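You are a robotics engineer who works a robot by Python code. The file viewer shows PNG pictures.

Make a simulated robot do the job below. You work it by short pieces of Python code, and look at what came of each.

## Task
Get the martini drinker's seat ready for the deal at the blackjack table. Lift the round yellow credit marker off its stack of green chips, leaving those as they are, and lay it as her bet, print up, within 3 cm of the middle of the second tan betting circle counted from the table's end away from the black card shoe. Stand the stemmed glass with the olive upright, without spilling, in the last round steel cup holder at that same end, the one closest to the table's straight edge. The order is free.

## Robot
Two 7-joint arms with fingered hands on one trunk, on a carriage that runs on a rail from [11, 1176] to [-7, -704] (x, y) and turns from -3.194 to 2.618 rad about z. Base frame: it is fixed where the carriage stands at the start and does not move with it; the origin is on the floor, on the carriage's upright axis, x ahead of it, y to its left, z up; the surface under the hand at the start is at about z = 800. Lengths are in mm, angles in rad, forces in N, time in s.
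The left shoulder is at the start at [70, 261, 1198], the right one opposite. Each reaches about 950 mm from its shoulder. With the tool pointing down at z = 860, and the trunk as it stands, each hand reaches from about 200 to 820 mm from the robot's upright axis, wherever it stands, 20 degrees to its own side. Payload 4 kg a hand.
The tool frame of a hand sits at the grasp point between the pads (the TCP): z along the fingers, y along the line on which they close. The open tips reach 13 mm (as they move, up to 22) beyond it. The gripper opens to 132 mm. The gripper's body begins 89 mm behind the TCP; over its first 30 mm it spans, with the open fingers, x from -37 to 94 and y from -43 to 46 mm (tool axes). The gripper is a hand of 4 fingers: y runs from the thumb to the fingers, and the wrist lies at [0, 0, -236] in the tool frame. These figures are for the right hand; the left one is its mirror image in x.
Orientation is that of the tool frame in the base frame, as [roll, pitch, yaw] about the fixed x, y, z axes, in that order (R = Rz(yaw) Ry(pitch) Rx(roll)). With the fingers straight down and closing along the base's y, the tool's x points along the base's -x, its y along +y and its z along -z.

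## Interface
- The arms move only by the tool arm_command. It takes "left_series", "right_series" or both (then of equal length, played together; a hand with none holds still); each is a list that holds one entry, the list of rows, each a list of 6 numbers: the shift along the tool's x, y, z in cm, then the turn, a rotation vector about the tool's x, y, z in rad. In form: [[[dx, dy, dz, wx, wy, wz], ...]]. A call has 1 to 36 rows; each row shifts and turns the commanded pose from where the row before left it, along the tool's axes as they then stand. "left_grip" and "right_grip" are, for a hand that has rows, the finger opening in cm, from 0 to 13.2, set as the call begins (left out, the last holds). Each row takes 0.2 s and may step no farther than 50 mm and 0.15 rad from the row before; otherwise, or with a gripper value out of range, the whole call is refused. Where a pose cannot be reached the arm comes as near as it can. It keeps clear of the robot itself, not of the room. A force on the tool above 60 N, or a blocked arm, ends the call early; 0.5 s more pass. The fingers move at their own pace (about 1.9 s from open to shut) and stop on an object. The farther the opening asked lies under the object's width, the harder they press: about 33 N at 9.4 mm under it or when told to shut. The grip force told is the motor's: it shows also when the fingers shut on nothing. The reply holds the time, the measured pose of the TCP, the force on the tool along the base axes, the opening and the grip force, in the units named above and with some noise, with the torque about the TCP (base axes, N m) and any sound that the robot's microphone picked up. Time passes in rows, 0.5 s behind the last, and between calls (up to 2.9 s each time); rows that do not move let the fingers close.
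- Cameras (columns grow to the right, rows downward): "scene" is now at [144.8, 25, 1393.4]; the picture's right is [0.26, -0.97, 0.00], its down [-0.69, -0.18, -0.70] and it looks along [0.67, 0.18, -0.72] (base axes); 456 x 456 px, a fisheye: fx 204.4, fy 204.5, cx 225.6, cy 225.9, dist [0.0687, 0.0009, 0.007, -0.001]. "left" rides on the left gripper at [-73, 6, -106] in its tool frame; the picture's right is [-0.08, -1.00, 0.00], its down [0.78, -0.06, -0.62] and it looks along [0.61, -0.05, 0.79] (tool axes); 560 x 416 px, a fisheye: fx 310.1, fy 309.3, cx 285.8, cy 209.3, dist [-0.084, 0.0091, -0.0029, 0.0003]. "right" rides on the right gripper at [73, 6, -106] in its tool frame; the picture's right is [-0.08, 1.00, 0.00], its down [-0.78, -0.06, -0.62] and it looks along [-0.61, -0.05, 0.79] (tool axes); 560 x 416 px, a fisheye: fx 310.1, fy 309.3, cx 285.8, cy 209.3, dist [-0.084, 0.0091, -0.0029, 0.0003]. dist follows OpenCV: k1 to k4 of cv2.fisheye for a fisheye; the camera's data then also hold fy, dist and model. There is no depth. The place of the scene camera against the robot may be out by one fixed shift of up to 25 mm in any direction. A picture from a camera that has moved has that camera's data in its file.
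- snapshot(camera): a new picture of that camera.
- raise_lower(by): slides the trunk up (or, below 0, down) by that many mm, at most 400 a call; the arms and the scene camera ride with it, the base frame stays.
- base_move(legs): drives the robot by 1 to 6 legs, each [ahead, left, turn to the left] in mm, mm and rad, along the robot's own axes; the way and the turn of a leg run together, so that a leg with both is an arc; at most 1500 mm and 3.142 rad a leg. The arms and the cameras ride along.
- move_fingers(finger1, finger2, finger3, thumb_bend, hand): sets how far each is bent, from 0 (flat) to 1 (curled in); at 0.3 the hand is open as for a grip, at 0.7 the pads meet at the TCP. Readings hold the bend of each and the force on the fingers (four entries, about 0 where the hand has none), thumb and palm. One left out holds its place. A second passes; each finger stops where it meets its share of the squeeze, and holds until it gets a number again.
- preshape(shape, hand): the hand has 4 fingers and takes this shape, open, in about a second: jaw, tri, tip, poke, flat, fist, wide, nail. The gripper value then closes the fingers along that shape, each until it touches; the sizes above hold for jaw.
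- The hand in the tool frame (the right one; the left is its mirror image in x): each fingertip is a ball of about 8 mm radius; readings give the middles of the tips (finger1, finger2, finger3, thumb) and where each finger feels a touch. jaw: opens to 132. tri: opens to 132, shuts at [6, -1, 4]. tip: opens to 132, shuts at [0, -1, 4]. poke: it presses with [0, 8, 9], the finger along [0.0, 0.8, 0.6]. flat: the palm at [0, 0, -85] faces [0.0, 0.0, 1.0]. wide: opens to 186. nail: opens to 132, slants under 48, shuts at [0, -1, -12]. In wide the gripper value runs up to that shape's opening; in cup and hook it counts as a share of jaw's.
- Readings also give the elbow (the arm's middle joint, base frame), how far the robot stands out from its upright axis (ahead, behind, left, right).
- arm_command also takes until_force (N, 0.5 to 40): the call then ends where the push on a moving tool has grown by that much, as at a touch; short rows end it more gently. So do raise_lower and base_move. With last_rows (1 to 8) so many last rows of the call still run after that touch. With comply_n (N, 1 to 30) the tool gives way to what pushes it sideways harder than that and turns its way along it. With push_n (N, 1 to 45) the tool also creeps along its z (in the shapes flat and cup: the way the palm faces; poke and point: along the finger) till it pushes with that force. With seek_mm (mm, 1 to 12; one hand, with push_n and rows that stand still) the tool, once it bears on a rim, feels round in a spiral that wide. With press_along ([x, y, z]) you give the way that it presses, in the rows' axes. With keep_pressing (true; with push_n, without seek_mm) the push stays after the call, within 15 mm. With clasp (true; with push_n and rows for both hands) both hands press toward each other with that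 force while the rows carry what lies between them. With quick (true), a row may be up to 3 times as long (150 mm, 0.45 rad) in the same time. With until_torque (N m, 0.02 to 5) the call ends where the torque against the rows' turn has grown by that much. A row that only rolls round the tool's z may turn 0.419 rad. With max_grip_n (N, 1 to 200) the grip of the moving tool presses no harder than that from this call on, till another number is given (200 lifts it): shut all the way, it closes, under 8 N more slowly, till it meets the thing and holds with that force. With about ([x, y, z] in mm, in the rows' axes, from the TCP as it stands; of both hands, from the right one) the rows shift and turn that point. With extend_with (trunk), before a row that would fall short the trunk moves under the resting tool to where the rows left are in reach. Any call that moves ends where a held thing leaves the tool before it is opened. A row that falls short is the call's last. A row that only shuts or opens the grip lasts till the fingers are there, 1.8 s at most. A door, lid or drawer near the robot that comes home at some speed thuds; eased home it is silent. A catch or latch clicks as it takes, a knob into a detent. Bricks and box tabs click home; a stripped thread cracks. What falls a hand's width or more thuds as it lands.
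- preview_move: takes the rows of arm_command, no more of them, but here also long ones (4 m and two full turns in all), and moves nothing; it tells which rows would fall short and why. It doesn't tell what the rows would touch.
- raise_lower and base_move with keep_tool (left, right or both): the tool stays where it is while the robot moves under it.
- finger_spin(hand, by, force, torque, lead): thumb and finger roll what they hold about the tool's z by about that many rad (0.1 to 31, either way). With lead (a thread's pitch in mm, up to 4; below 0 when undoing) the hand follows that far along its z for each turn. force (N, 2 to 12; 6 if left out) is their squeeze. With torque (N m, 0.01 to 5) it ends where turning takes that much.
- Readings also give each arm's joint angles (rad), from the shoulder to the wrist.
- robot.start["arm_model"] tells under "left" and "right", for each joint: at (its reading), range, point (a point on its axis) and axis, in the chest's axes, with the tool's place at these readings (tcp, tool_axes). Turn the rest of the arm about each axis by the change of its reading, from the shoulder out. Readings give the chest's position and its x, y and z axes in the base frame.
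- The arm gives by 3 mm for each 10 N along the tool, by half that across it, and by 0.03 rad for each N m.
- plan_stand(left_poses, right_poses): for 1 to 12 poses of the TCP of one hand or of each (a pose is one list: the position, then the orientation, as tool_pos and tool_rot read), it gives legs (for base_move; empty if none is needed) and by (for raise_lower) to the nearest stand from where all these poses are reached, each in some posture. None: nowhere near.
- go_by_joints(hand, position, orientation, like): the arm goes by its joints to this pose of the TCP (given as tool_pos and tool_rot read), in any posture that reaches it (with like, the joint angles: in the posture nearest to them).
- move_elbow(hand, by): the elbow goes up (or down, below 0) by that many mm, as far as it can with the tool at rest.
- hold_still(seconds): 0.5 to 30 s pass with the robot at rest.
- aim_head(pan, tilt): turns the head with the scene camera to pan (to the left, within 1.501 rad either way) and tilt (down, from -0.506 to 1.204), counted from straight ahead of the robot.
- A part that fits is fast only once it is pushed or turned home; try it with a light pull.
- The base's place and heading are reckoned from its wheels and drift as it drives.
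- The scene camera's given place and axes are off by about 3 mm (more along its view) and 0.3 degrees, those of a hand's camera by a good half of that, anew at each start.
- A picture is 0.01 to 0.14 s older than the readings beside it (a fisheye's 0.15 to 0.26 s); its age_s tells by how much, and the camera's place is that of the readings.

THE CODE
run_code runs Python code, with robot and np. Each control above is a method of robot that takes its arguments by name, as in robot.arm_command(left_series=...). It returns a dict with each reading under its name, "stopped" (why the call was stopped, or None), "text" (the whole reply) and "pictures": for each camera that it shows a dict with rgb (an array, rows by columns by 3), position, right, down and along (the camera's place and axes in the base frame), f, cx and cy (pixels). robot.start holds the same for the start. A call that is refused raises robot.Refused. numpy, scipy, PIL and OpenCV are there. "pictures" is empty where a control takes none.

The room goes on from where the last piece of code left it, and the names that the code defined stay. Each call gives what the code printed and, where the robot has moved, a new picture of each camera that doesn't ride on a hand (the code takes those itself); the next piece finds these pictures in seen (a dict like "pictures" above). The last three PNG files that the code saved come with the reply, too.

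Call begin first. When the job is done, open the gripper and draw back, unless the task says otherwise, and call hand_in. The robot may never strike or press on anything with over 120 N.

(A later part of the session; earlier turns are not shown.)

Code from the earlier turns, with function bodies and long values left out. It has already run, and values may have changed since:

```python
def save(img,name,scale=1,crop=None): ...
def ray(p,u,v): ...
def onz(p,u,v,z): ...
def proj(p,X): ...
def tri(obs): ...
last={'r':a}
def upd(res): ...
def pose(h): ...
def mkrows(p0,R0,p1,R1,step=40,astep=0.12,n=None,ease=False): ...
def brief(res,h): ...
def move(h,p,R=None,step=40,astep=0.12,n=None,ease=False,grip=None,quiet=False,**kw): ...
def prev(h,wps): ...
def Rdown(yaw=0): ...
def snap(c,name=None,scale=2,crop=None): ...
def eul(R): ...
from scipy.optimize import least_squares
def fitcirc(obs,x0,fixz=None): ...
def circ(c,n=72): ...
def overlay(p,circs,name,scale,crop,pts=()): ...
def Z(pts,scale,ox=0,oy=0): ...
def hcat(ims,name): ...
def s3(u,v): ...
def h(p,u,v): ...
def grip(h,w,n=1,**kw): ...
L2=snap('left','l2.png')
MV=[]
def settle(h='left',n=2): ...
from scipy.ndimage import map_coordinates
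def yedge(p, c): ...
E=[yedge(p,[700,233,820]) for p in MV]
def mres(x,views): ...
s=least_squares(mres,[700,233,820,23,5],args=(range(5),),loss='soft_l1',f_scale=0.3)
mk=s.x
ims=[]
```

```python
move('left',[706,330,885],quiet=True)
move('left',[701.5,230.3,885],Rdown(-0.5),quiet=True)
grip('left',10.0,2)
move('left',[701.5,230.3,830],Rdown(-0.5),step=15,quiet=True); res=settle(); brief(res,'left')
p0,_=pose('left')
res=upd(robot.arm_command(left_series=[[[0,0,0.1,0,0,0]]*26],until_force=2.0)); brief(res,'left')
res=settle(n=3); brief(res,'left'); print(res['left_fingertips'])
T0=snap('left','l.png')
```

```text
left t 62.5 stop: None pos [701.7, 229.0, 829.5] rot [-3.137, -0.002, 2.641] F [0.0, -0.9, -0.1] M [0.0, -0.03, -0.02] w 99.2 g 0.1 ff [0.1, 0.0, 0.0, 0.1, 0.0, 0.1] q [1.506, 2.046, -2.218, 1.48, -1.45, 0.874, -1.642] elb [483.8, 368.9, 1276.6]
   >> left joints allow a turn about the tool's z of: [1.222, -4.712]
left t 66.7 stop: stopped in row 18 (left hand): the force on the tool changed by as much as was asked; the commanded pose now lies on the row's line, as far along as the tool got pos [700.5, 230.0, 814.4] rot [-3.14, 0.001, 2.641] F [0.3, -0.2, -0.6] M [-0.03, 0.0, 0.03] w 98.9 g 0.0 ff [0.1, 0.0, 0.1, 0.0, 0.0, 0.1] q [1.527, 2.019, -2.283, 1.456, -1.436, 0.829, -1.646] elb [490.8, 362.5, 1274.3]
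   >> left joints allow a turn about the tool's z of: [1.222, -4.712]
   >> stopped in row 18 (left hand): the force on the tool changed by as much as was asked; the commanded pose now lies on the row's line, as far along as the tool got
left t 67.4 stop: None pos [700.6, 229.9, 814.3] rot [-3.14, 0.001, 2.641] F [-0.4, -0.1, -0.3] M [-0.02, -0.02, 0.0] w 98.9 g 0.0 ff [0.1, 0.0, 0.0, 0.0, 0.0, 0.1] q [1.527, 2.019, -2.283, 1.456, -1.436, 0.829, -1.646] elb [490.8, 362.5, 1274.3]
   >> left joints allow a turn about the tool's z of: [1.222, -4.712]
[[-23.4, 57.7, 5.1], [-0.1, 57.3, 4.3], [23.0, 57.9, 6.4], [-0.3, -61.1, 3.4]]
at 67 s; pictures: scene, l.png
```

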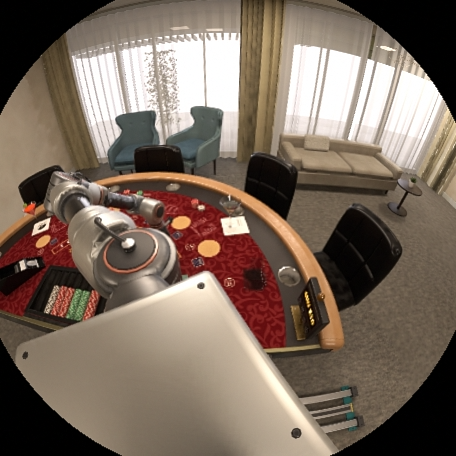

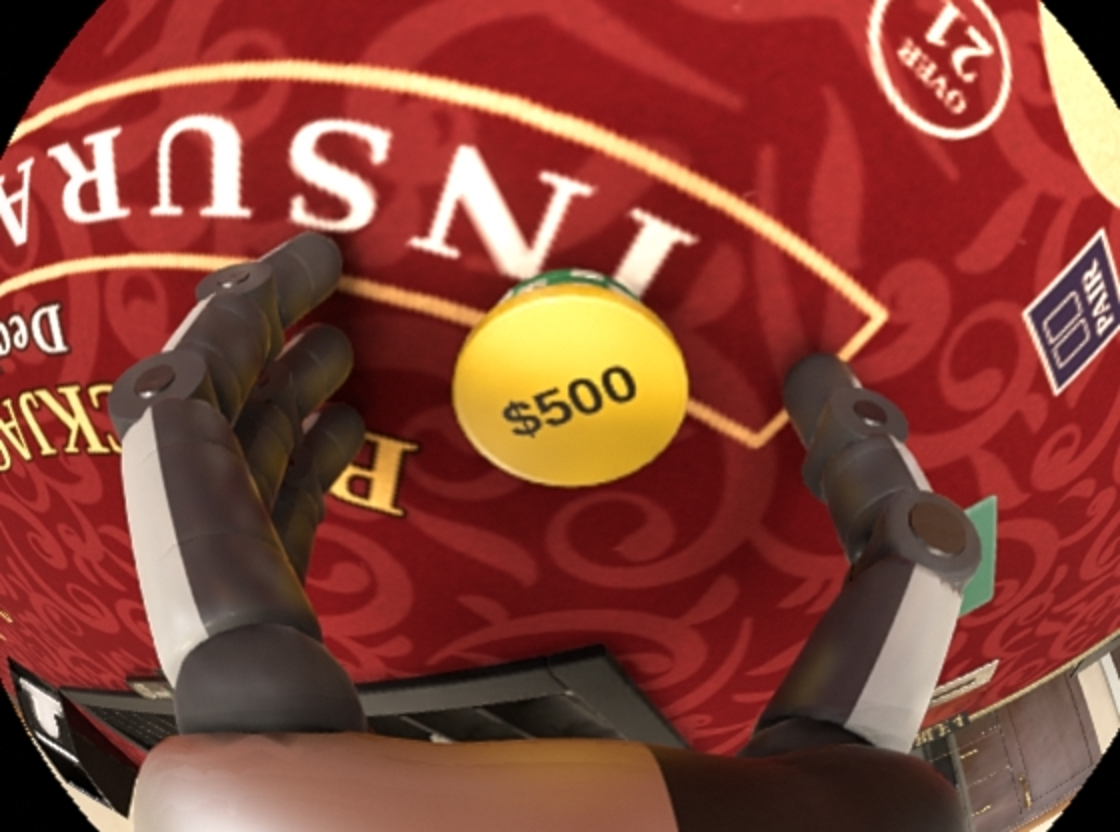

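```python
def fitmk(p,z,t=5.0,c=(701.5,230.3)):
    e=yedge(p,[c[0],c[1],z])
    def f(x):
        out=[]
        for a,u,v in e:
            if abs(np.sin(a))<0.2: continue
            X=onz(p,u,v,z if np.sin(a)>0 else z-t); out.append(np.hypot(X[0]-x[0],X[1]-x[1])-x[2])
        return out
    s=least_squares(f,[c[0],c[1],23.5],loss='soft_l1',f_scale=0.3); return s.x,np.median(np.abs(s.fun))
print(fitmk(T0,822))
move('left',[701.3,230.3,824.3],Rdown(-0.5),step=4,quiet=True)
res=grip('left',6.2,3); brief(res,'left'); print(res['left_fingertips'])
T1=snap('left')
def tipsw(h):
    p,R=pose(h); return [p+R@np.array(t) for t in last['r'][h+'_fingertips']]
x,e=fitmk(T1,822);p,R=pose('left');print(x,e,'in tool',R.T@(np.array([x[0],x[1],822])-p))
overlay(T1,[[x[0],x[1],822,x[2]],[x[0],x[1],817,x[2]]]+[list(t)+[8] for t in tipsw('left')],'a.png',5,(170,90,420,270),pts=tipsw('left'));
```

```text
(array([702.2, 229.6,  23.6]), np.float64(0.1456507832443954))
left t 70.1 stop: None pos [701.9, 230.1, 823.7] rot [-3.14, 0.001, 2.641] F [0.4, 0.1, 0.5] M [0.01, 0.01, -0.04] w 61.0 g 0.0 ff [0.1, 0.0, 0.0, 0.1, 0.0, 0.0] q [1.504, 2.033, -2.241, 1.471, -1.442, 0.85, -1.642] elb [489.8, 367.9, 1272.8]
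   >> left joints allow a turn about the tool's z of: [1.222, -4.712]
[[-23.1, 39.0, 5.1], [-0.1, 39.4, 4.8], [22.3, 38.7, 4.8], [0.8, -40.0, 2.6]]
[702.7 229.   23.4] 0.15276090190731573 in tool [-1.2 -0.6  1.7]
at 70 s; pictures: scene, a.png
```

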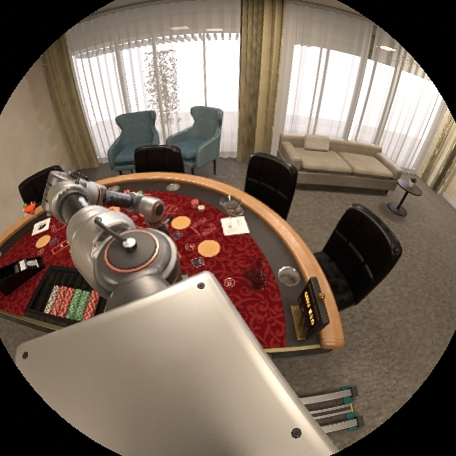

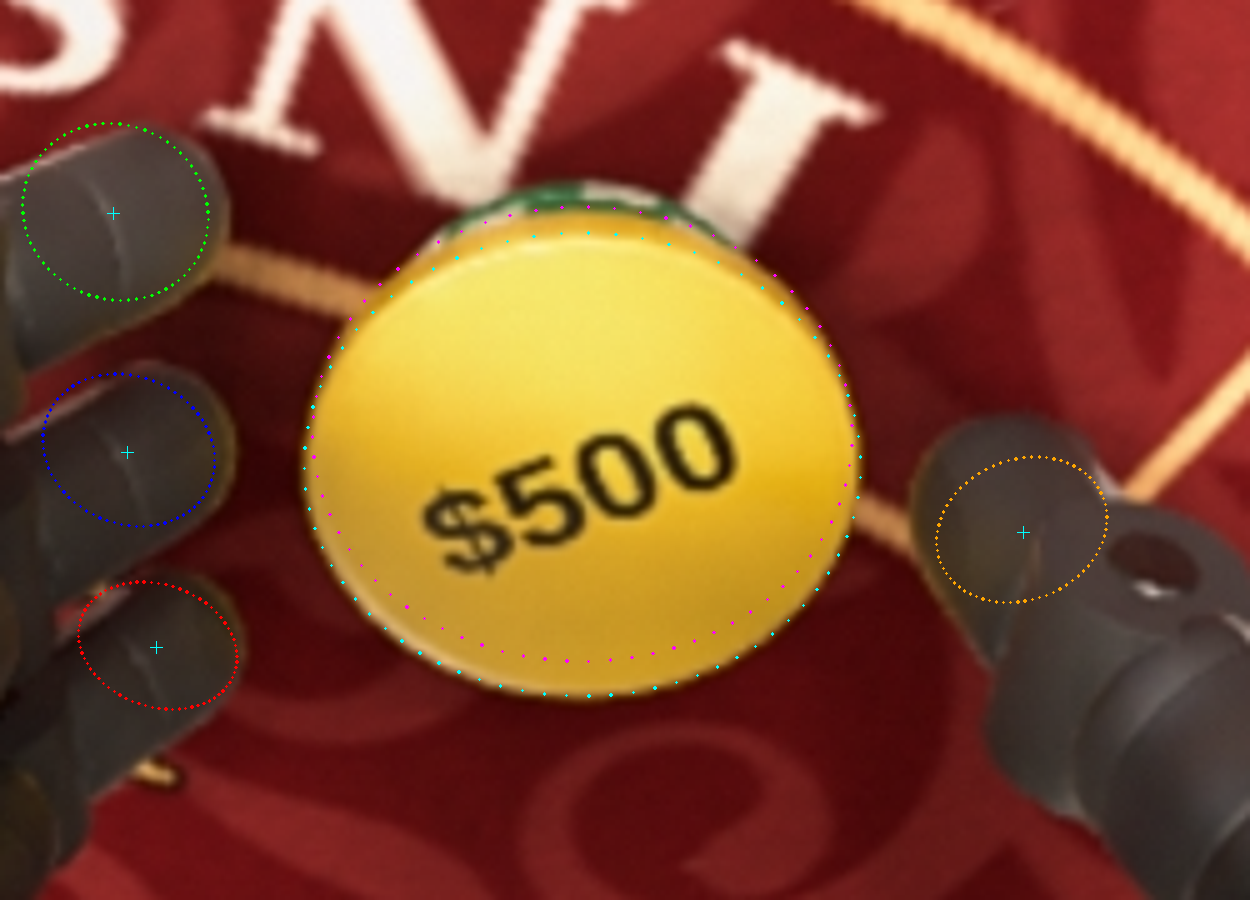

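```python
res=upd(robot.arm_command(left_series=[[[0,-0.07,0,0,0,0],[0]*6]]))
res=grip('left',3.0,10,max_grip_n=5); brief(res,'left'); print(res['left_fingertips'])
T2=snap('left')
x,e=fitmk(T2,822);p,R=pose('left');print(x,e,'in tool',R.T@(np.array([x[0],x[1],822])-p))
overlay(T2,[],'a.png',5,(170,90,420,270),pts=tipsw('left'));
```

```text
left t 73.2 stop: None pos [701.4, 229.6, 822.9] rot [-3.14, 0.001, 2.641] F [-1.3, -0.7, 0.4] M [-0.01, -0.01, -0.01] w 37.9 g 5.3 ff [0.0, 4.0, 0.1, 0.1, 4.0, 0.0] q [1.504, 2.032, -2.241, 1.473, -1.443, 0.85, -1.639] elb [489.8, 367.9, 1272.8]
   >> left joints allow a turn about the tool's z of: [1.222, -4.712]
[[-22.7, 23.7, 5.6], [0.6, 31.1, 5.6], [22.9, 24.9, 5.2], [-0.3, -30.6, 3.7]]
[702.2 231.5  23.5] 0.16396976989175016 in tool [0.2 2.  0.9]
at 73 s; pictures: scene, a.png
```

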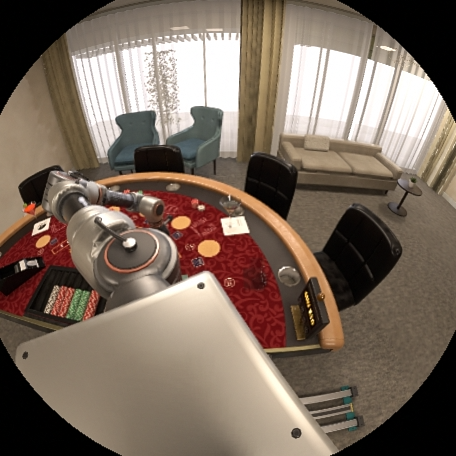

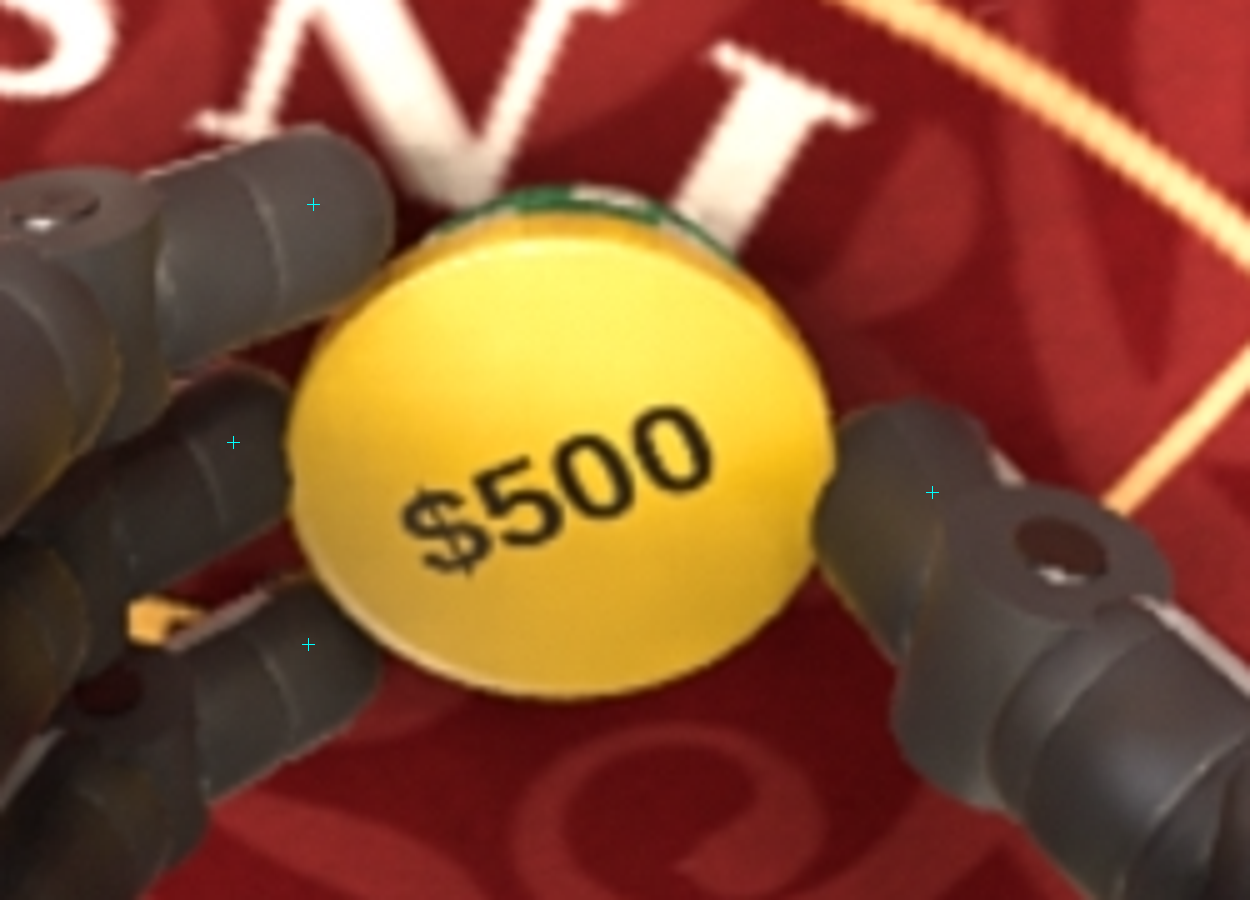

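```python
res=upd(robot.arm_command(left_series=[[[0,0,-0.15,0,0,0]]*4+[[0,0,-0.4,0,0,0]]*4+[[0,0,-0.8,0,0,0]]*5+[[0]*6]*2])); brief(res,'left')
T3=snap('left','l.png')
```

```text
left t 76.3 stop: None pos [700.9, 230.7, 886.7] rot [-3.14, 0.001, 2.641] F [-0.1, 0.1, -0.2] M [0.01, -0.01, 0.0] w 37.8 g 5.4 ff [0.0, 3.9, 0.0, 0.1, 3.9, 0.0] q [1.426, 2.119, -2.025, 1.566, -1.475, 0.997, -1.623] elb [467.6, 382.1, 1299.7]
   >> left joints allow a turn about the tool's z of: [1.396, -4.712]
at 76 s; pictures: scene, l.png
```

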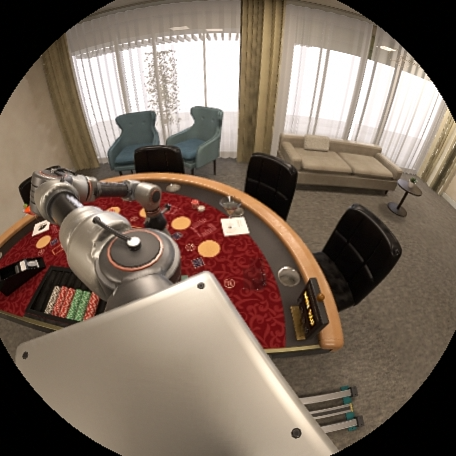

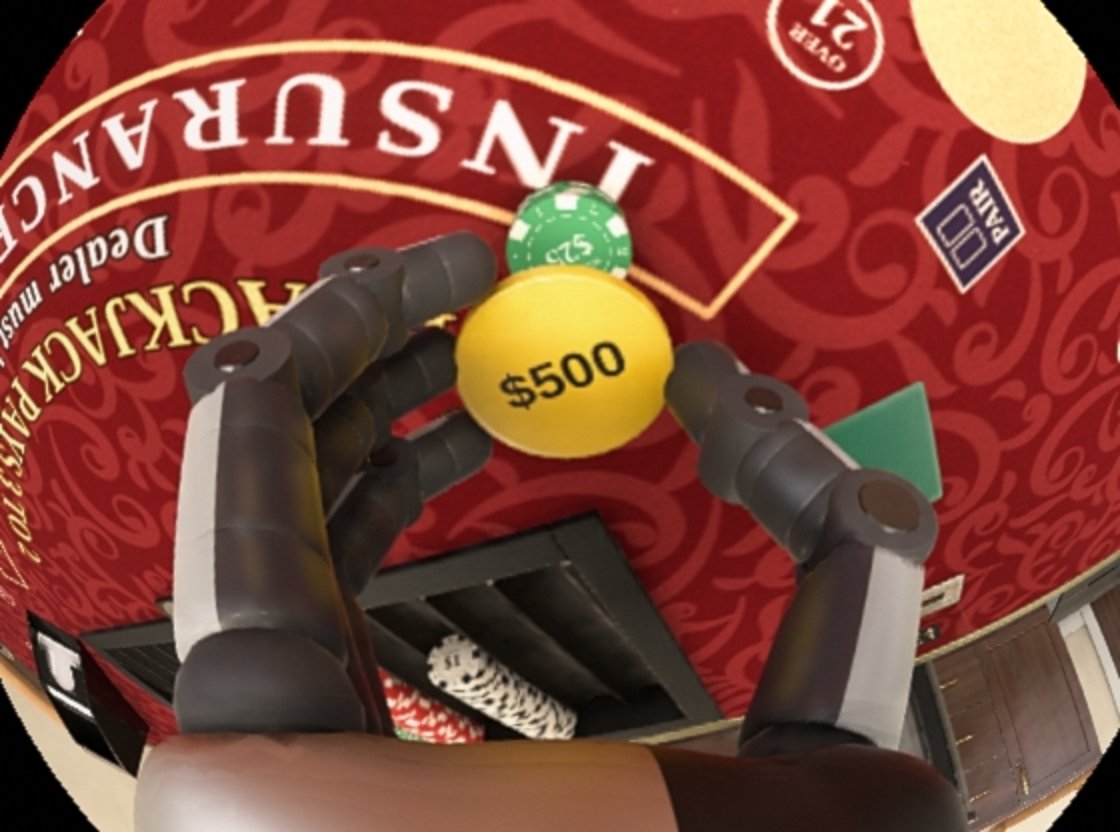

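```python
prev('left',[([890,187,900],Rdown(-0.5)),([890,187,813],Rdown(-0.5))])
move('left',[880,190,930],Rdown(-0.5),step=25,ease=True,quiet=True); res=settle(); brief(res,'left')
T4=snap('left','l.png')
```

```text
every row is in reach
left fingertips at the last pose, as now bent (base frame): [[923.0, 196.0, 807.0], [906.0, 214.0, 806.0], [883.0, 219.0, 807.0], [877.0, 160.0, 808.0]]
left t 78.7 stop: stopped in row 10 (left hand): the held thing left the tool; the commanded pose is now the measured one pos [839.0, 199.6, 922.1] rot [3.137, 0.001, 2.639] F [-0.2, -0.4, 0.1] M [-0.01, 0.0, 0.0] w 27.9 g 4.8 ff [0.0, 0.0, 0.0, 0.0, 0.0, 0.0] q [1.456, 1.81, -1.951, 1.066, -1.292, 1.157, -1.829] elb [553.2, 303.7, 1283.1]
   >> left joints allow a turn about the tool's z of: [1.047, -4.887]
   >> heard: thud
   >> stopped in row 10 (left hand): the held thing left the tool; the commanded pose is now the measured one
left t 79.2 stop: None pos [839.3, 199.3, 921.6] rot [3.137, 0.001, 2.639] F [-0.3, 1.1, 0.7] M [0.02, -0.01, -0.03] w 30.3 g 0.1 ff [0.0, 0.1, 0.0, 0.1, 0.0, 0.1] q [1.456, 1.81, -1.953, 1.066, -1.292, 1.157, -1.829] elb [553.2, 303.7, 1283.1]
   >> left joints allow a turn about the tool's z of: [1.047, -4.887]
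at 79 s; pictures: scene, l.png
```

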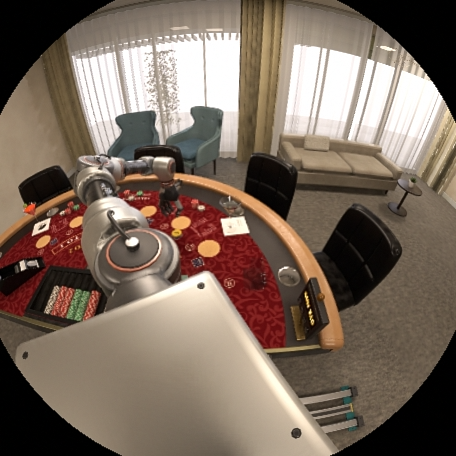

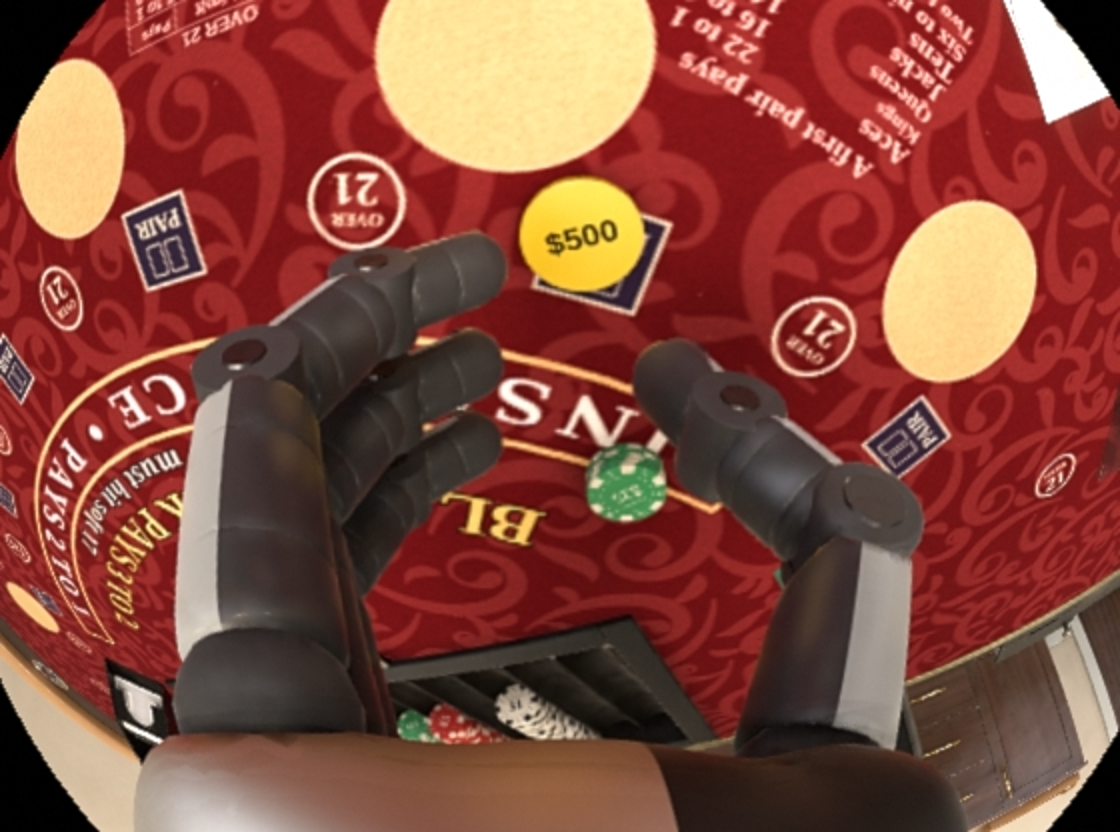

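```python
c0=onz(T4,582/2,235/2,805);print(c0)
x,e=fitmk(T4,805,c=c0[:2]);print('marker',x,e); mk2=x
c2pts=Z([(376,45),(400,118),(450,158),(515,172),(590,150),(640,98),(657,40)],2)
c2,e=fitcirc([(T4,c2pts)],[890,190,800,50],fixz=800);print('c2',c2,e)
upd(robot.preshape(shape='nail',hand='left'))
for w in (6.5,5.7,4.7,4.0,3.0):
    res=grip('left',w,2); print('nail',w,res['left_gripper_width'],res['left_fingertips'],res['left_bend'])
    if w==5.7: snap('left','a.png',4,(130,80,450,300))
    if w==4.0: snap('left','b.png',4,(130,80,450,300))
```

```text
[827. 200. 805.]
marker [826.7 200.6  24. ] 0.08370034627679779
c2 [907.3 191.5 800.   51. ] 0.36561205814594716
nail 6.5 64.9 [[-23.3, 102.9, -12.8], [-0.2, 40.0, -0.5], [23.2, 100.9, -10.5], [0.8, -42.8, -0.5]] [0.01, 0.51, 0.02, 0.42]
nail 5.7 57.5 [[-23.5, 102.3, -11.5], [-0.2, 36.4, -4.4], [23.2, 103.6, -12.1], [0.5, -37.6, -6.5]] [0.01, 0.55, 0.01, 0.42]
nail 4.7 47.2 [[-22.7, 103.7, -11.9], [-0.6, 30.2, -10.4], [23.2, 103.6, -12.1], [-0.4, -33.2, -11.9]] [0.0, 0.6, 0.0, 0.42]
nail 4.0 40.3 [[-23.4, 102.8, -11.6], [0.5, 28.7, -10.9], [22.7, 102.4, -12.6], [-0.2, -30.2, -14.0]] [0.01, 0.62, 0.01, 0.43]
nail 3.0 30.1 [[-23.1, 102.7, -12.9], [0.5, 22.4, -11.4], [23.0, 103.1, -12.8], [-0.3, -25.2, -13.1]] [0.01, 0.66, 0.01, 0.5]
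at 88 s; pictures: scene, a.png, b.png
```

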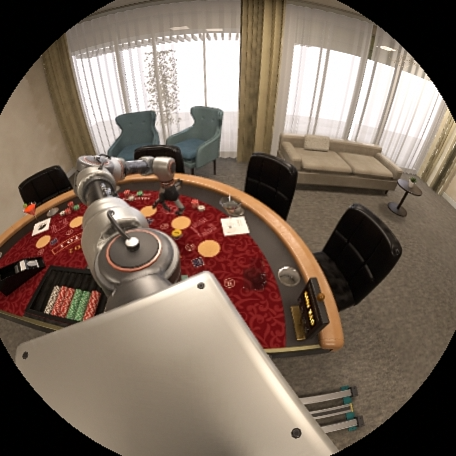

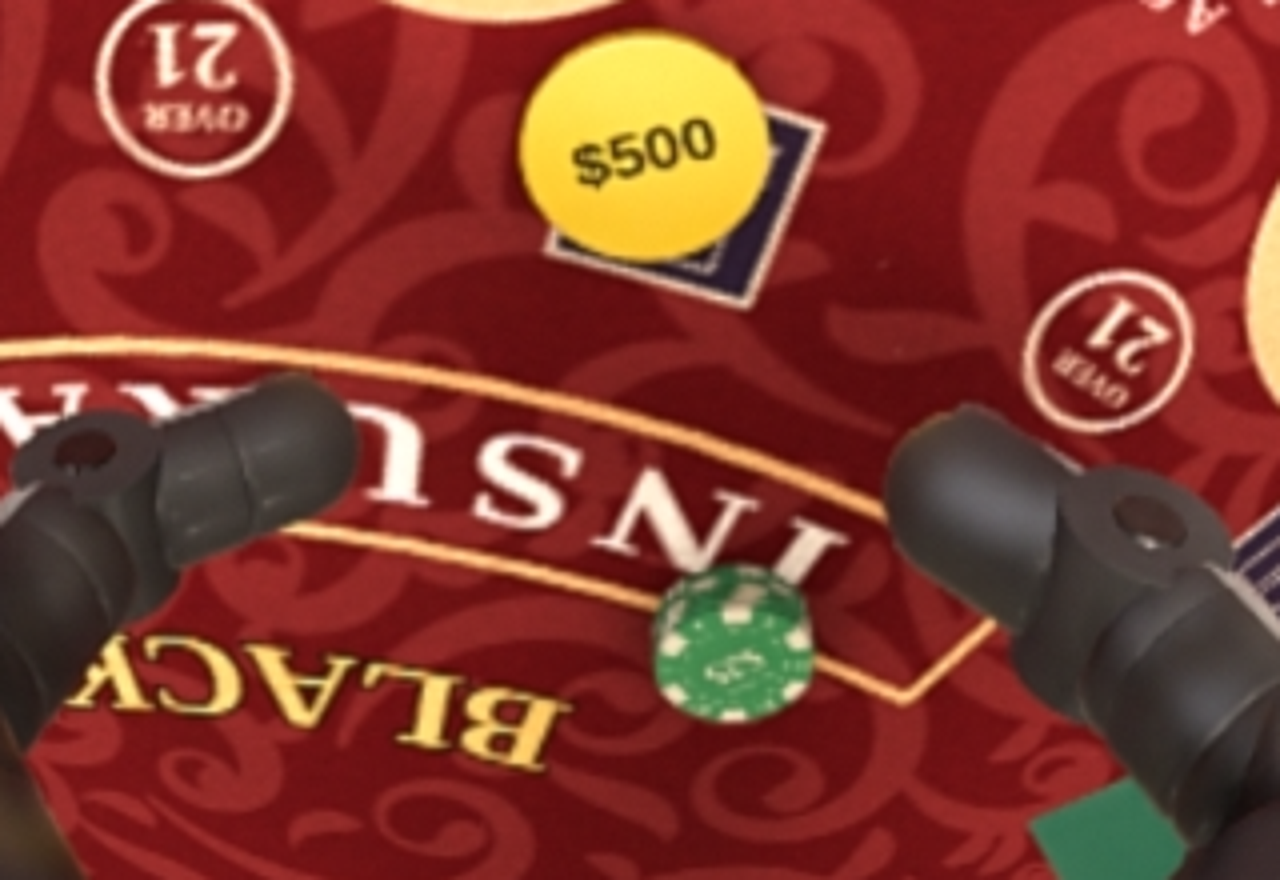

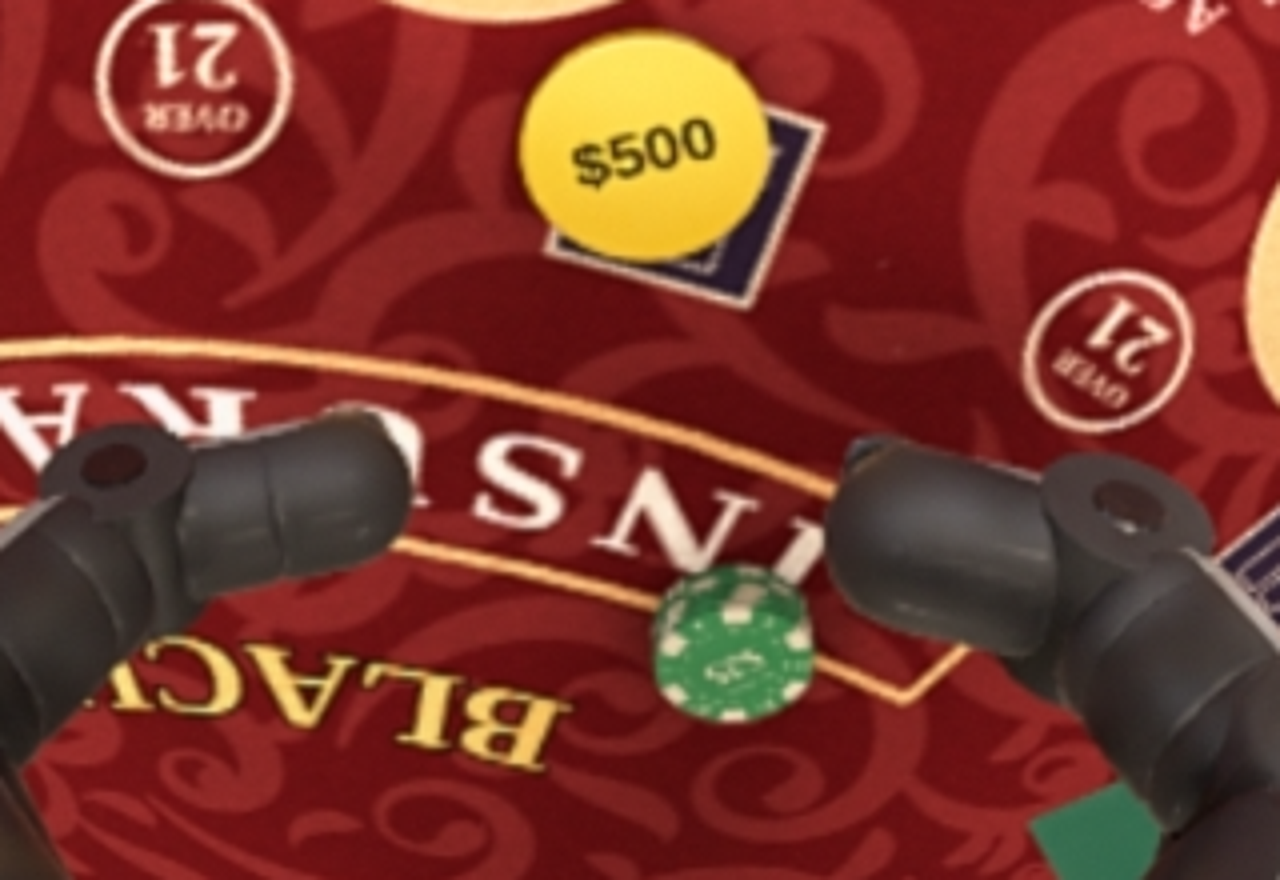

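```python
res=grip('left',5.2,2); print(res['left_gripper_width'],res['left_fingertips'])
move('left',[826.7,200.6,850],Rdown(-0.5),step=15,quiet=True)
move('left',[826.7,200.6,815],Rdown(-0.5),step=8,quiet=True); res=settle(); brief(res,'left')
T5=snap('left')
x,e=fitmk(T5,805,c=mk2[:2]);p,R=pose('left');print(x,e,'in tool',R.T@(np.array([x[0],x[1],805])-p)); print(res['left_fingertips'])
overlay(T5,[[x[0],x[1],805,x[2]],[x[0],x[1],800,x[2]]],'a.png',5,(170,90,420,270),pts=tipsw('left'));
```

```text
51.5 [[-23.2, 101.6, -11.5], [0.3, 32.9, -7.9], [23.2, 101.8, -11.7], [0.4, -36.8, -9.9]]
left t 92.7 stop: None pos [826.2, 201.0, 814.9] rot [-3.135, 0.002, 2.641] F [-0.6, -0.2, -0.5] M [-0.03, 0.02, -0.01] w 51.5 g 0.0 ff [0.1, 0.0, 0.1, 0.0, 0.0, 0.0] q [1.412, 1.635, -2.44, 0.979, -0.806, 0.789, -2.014] elb [582.8, 260.7, 1267.0]
   >> left joints allow a turn about the tool's z of: [0.873, -4.887]
[828.1 200.1  23.5] 0.08071865179091553 in tool [-2.1  0.2  9.9]
[[-23.2, 101.6, -11.5], [0.3, 32.9, -7.9], [23.2, 101.8, -11.7], [0.4, -36.8, -9.9]]
at 93 s; pictures: scene, a.png
```

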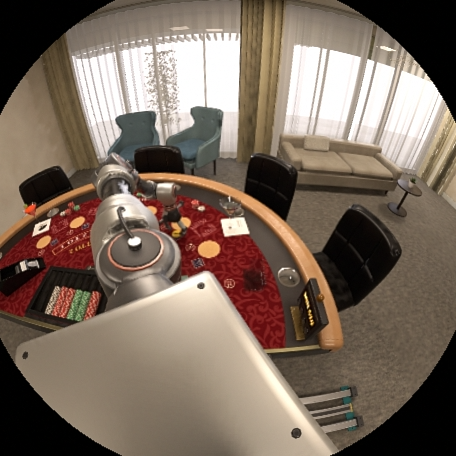

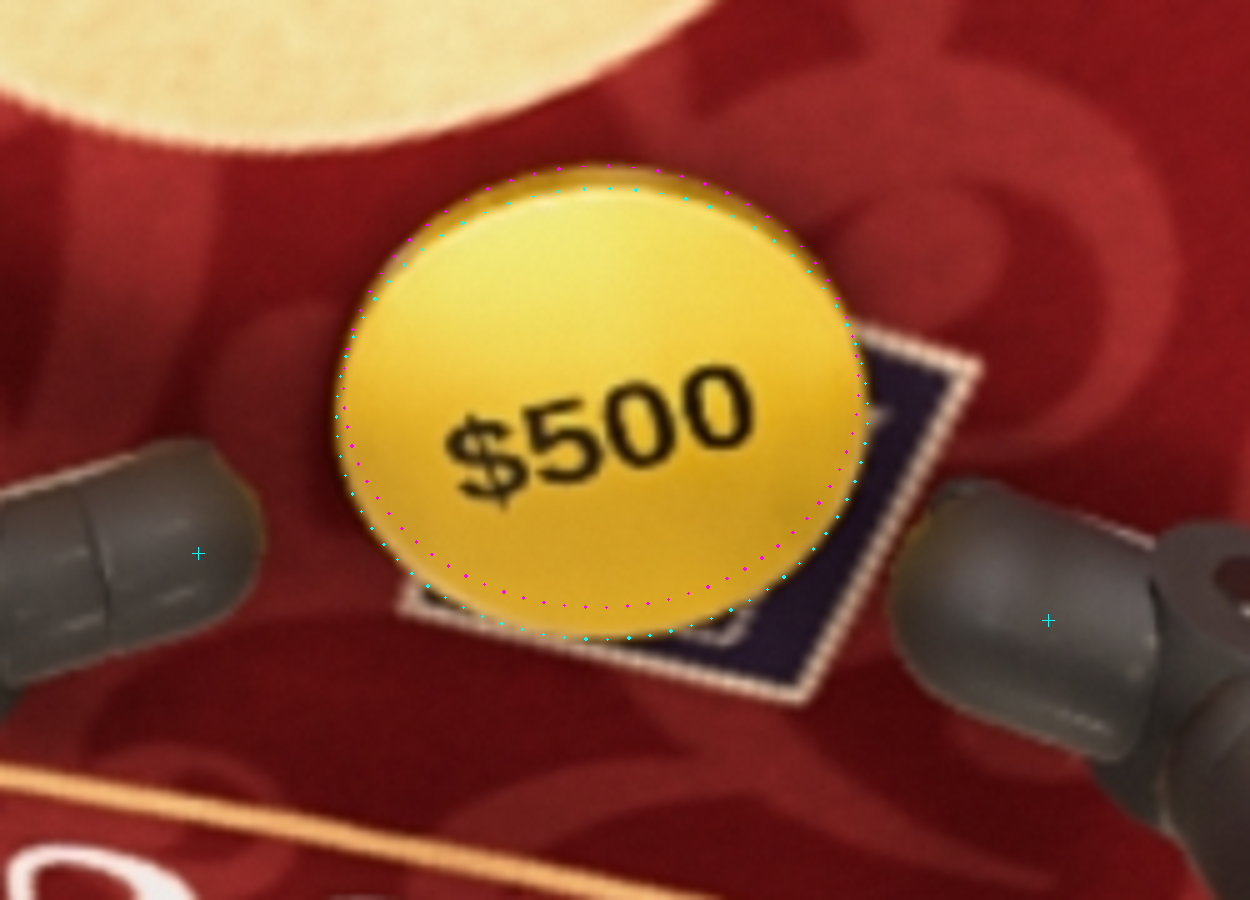

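```python
p,R=pose('left')
for nm,(u,v) in dict(f=(265,530),t=(890,590)).items():
    X=onz(T5,u/5+170-.5,v/5+90-.5,p[2]+9); print(nm,R.T@(X-p))
res=upd(robot.arm_command(left_series=[[[-0.09,0.08,0.3,0,0,0],[0]*6]]))
res=upd(robot.arm_command(left_series=[[[0,0,0.1,0,0,0]]*18],until_force=2.0)); brief(res,'left'); print(res['left_fingertips'])
T6=snap('left')
x,e=fitmk(T6,805,c=mk2[:2]);p,R=pose('left');print(x,e,'in tool',R.T@(np.array([x[0],x[1],805])-p))
overlay(T6,[],'a.png',5,(170,110,420,290),pts=tipsw('left'));
```

```text
f [-3.3 27.  -9.2]
t [ -0.9 -22.9  -8.8]
left t 96.7 stop: stopped in row 14 (left hand): the force on the tool changed by as much as was asked; the commanded pose now lies on the row's line, as far along as the tool got pos [827.2, 200.9, 801.8] rot [-3.135, 0.002, 2.641] F [0.1, 0.0, -0.2] M [0.0, 0.02, -0.03] w 51.9 g 0.0 ff [0.0, 0.4, 0.1, 0.0, 0.1, 0.0] q [1.374, 1.592, -2.501, 0.963, -0.681, 0.74, -2.072] elb [583.7, 253.4, 1264.3]
   >> left joints allow a turn about the tool's z of: [0.873, -5.061]
   >> stopped in row 14 (left hand): the force on the tool changed by as much as was asked; the commanded pose now lies on the row's line, as far along as the tool got
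[[-23.2, 101.6, -11.5], [-0.5, 34.6, -7.9], [23.2, 101.8, -11.7], [0.4, -36.8, -9.9]]
[827.6 199.   23.4] 0.07324978960117967 in tool [-1.3 -1.5 -3.2]
at 97 s; pictures: scene, a.png
```

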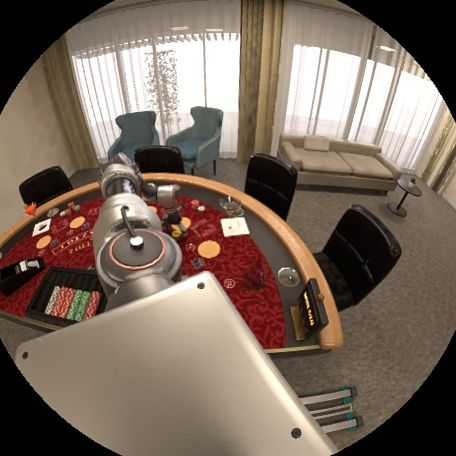

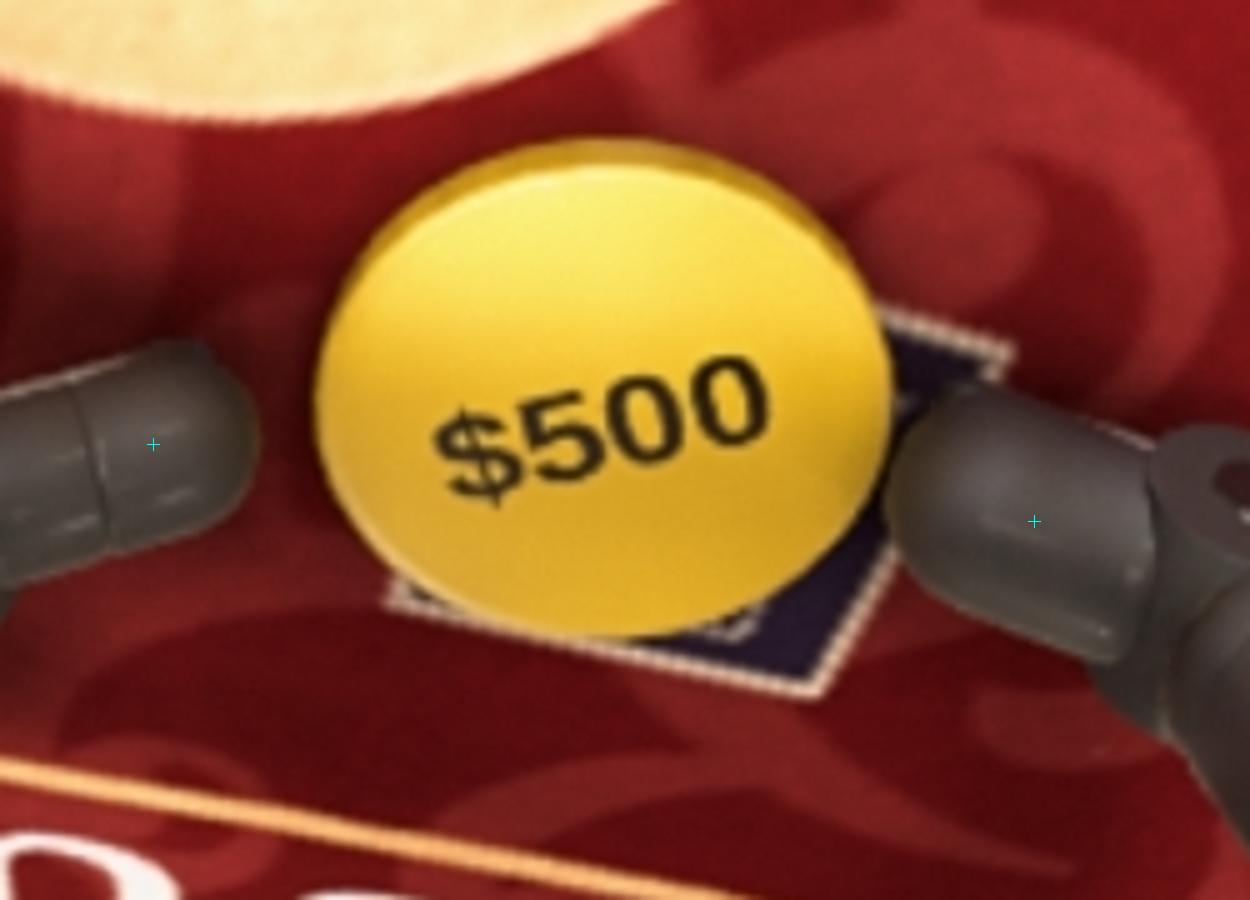

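```python
res=upd(robot.arm_command(left_series=[[[0]*6]*4],push_n=3)); brief(res,'left'); print(res['left_fingertips'])
res=upd(robot.arm_command(left_series=[[[0]*6]*8],push_n=3,left_grip=0,max_grip_n=5)); brief(res,'left'); print(res['left_fingertips'])
T7=snap('left')
overlay(T7,[],'a.png',5,(170,110,420,290),pts=tipsw('left'));
```

```text
left t 97.7 stop: None pos [827.1, 200.8, 801.5] rot [-3.135, 0.002, 2.641] F [0.8, 0.4, 2.6] M [0.04, 0.0, -0.02] w 51.6 g 0.2 ff [0.0, 1.9, 0.1, 0.0, 1.3, 0.0] q [1.37, 1.59, -2.503, 0.962, -0.674, 0.738, -2.075] elb [589.8, 249.2, 1261.1]
   >> left joints allow a turn about the tool's z of: [0.873, -5.061]
[[-23.2, 101.6, -11.5], [-0.5, 34.6, -7.9], [23.2, 101.8, -11.7], [0.1, -35.4, -9.7]]
left t 99.7 stop: None pos [828.9, 203.9, 801.2] rot [3.132, 0.003, 2.64] F [1.2, 2.8, 5.9] M [0.45, -0.24, 0.02] w 39.0 g 4.9 ff [2.9, 4.7, 2.8, 0.0, 5.0, 0.1] q [1.37, 1.59, -2.499, 0.962, -0.698, 0.733, -2.056] elb [589.8, 249.2, 1261.1]
   >> left joints allow a turn about the tool's z of: [0.873, -5.061]
[[-23.1, 92.7, -4.9], [0.8, 27.5, -9.8], [22.7, 93.8, -5.1], [0.2, -29.9, -11.8]]
at 100 s; pictures: scene, a.png
```

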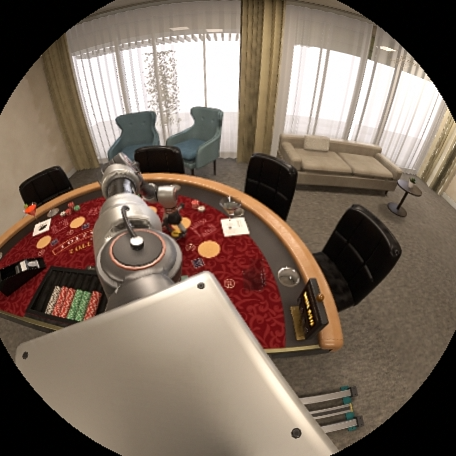

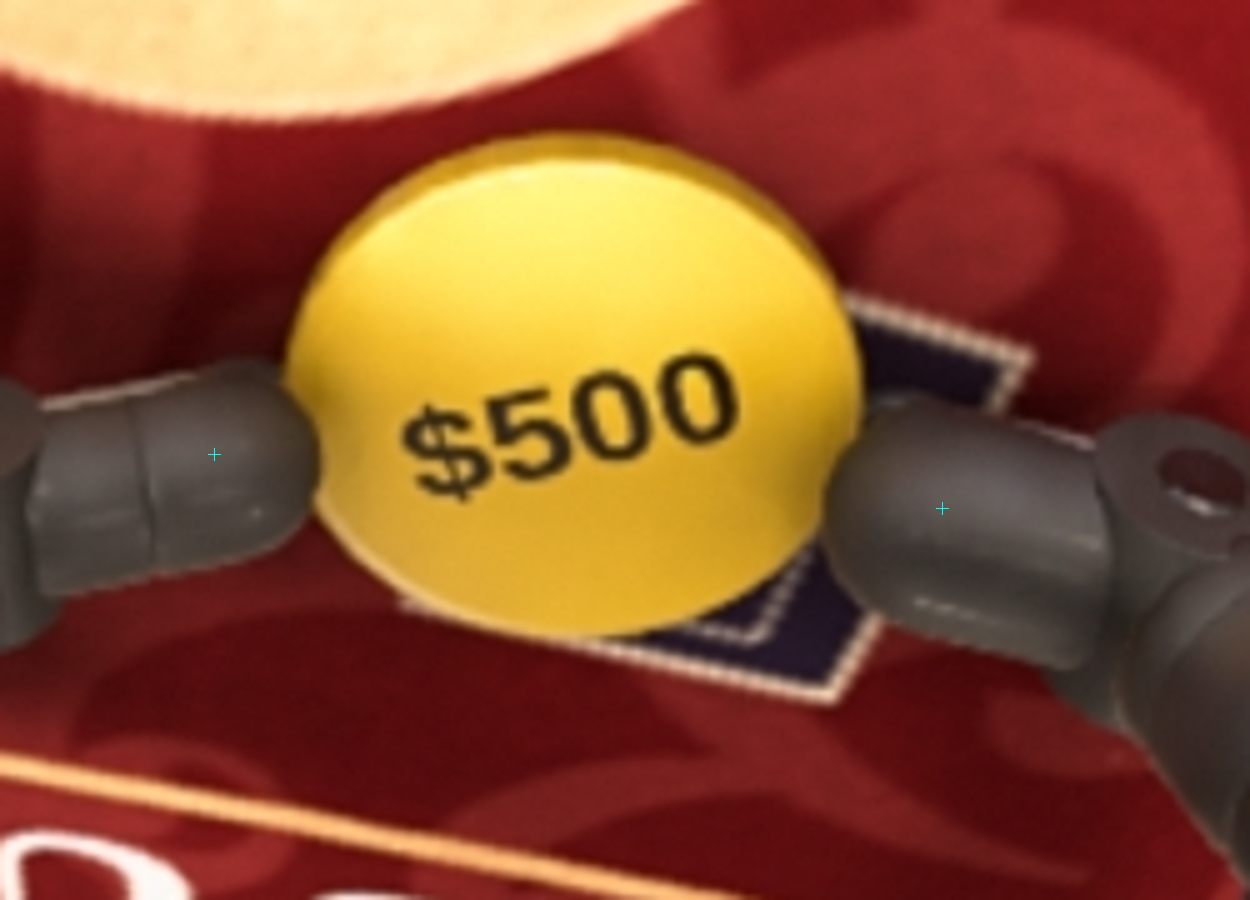

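```python
res=upd(robot.arm_command(left_series=[[[0,0,-0.3,0,0,0]]*4+[[0]*6]*3])); brief(res,'left'); print(res['left_fingertips'])
T8=snap('left')
overlay(T8,[],'a.png',5,(170,110,420,290),pts=tipsw('left'));
```

```text
left t 101.1 stop: None pos [827.9, 201.3, 812.0] rot [-3.138, -0.001, 2.642] F [0.1, 0.0, 0.3] M [0.0, 0.0, -0.03] w 39.0 g 5.5 ff [0.0, 4.8, 0.0, 0.1, 4.7, 0.1] q [1.395, 1.625, -2.443, 0.976, -0.787, 0.778, -2.019] elb [582.1, 258.4, 1267.2]
   >> left joints allow a turn about the tool's z of: [0.873, -5.061]
[[-23.1, 81.7, 2.7], [0.8, 27.5, -9.8], [22.6, 81.7, 2.1], [0.2, -29.9, -11.8]]
at 101 s; pictures: scene, a.png
```

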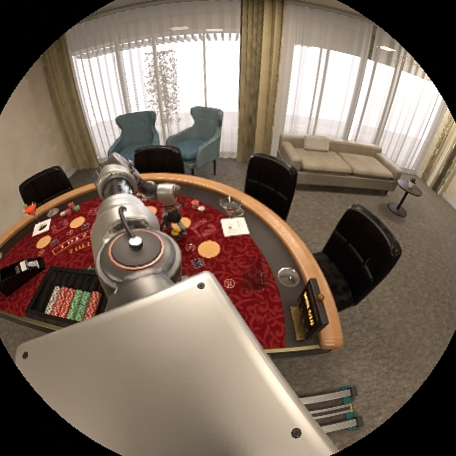

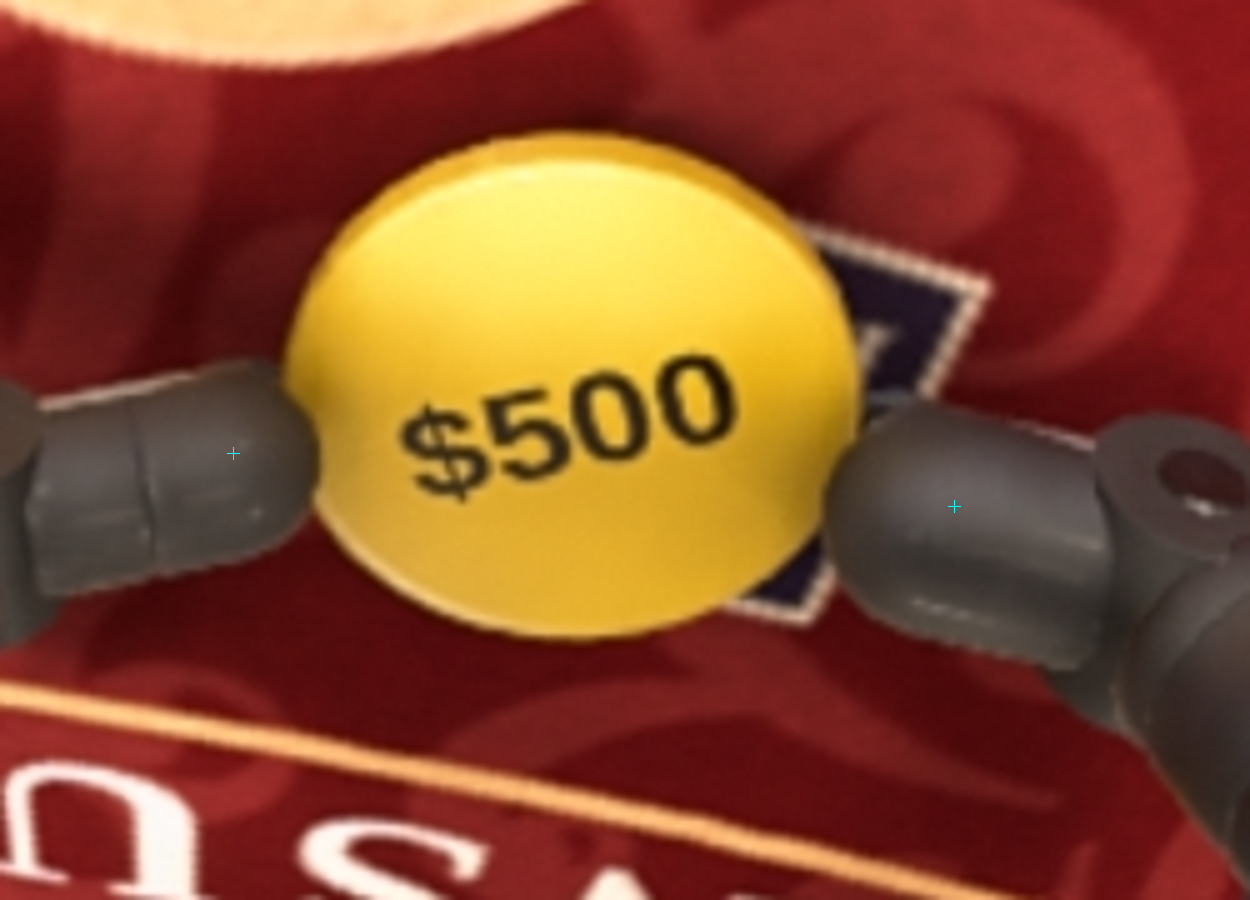

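```python
pv=prev('left',[([907,191.5,817],Rdown(-0.5)),([907,191.5,800],Rdown(-0.5))])
if 'every row is in reach' in pv['text']:
    p,R=pose('left')
    move('left',[p[0],p[1],818],Rdown(-0.5),step=3,quiet=True)
    res=move('left',[906,191.5,818],Rdown(-0.5),step=9,ease=True,quiet=True); res=settle(); brief(res,'left'); print(res['left_fingertips'])
    T9=snap('left','l.png')
```

```text
every row is in reach
left fingertips at the last pose, as now bent (base frame): [[966.0, 253.0, 797.0], [920.0, 217.0, 809.0], [926.0, 275.0, 797.0], [893.0, 166.0, 811.0]]
left t 105.5 stop: None pos [906.5, 189.4, 817.2] rot [-3.141, 0.008, 2.641] F [-0.7, -0.5, 0.2] M [-0.01, 0.01, -0.01] w 39.1 g 4.7 ff [0.0, 4.3, 0.0, 0.0, 4.2, 0.0] q [0.829, 1.344, -2.108, 0.443, -0.354, 0.993, -2.272] elb [606.0, 186.6, 1208.2]
   >> left joints allow a turn about the tool's z of: [0.698, -5.236]
[[-23.1, 81.7, 2.7], [0.8, 27.5, -9.8], [22.6, 81.7, 2.1], [0.2, -29.9, -11.8]]
at 106 s; pictures: scene, l.png
```

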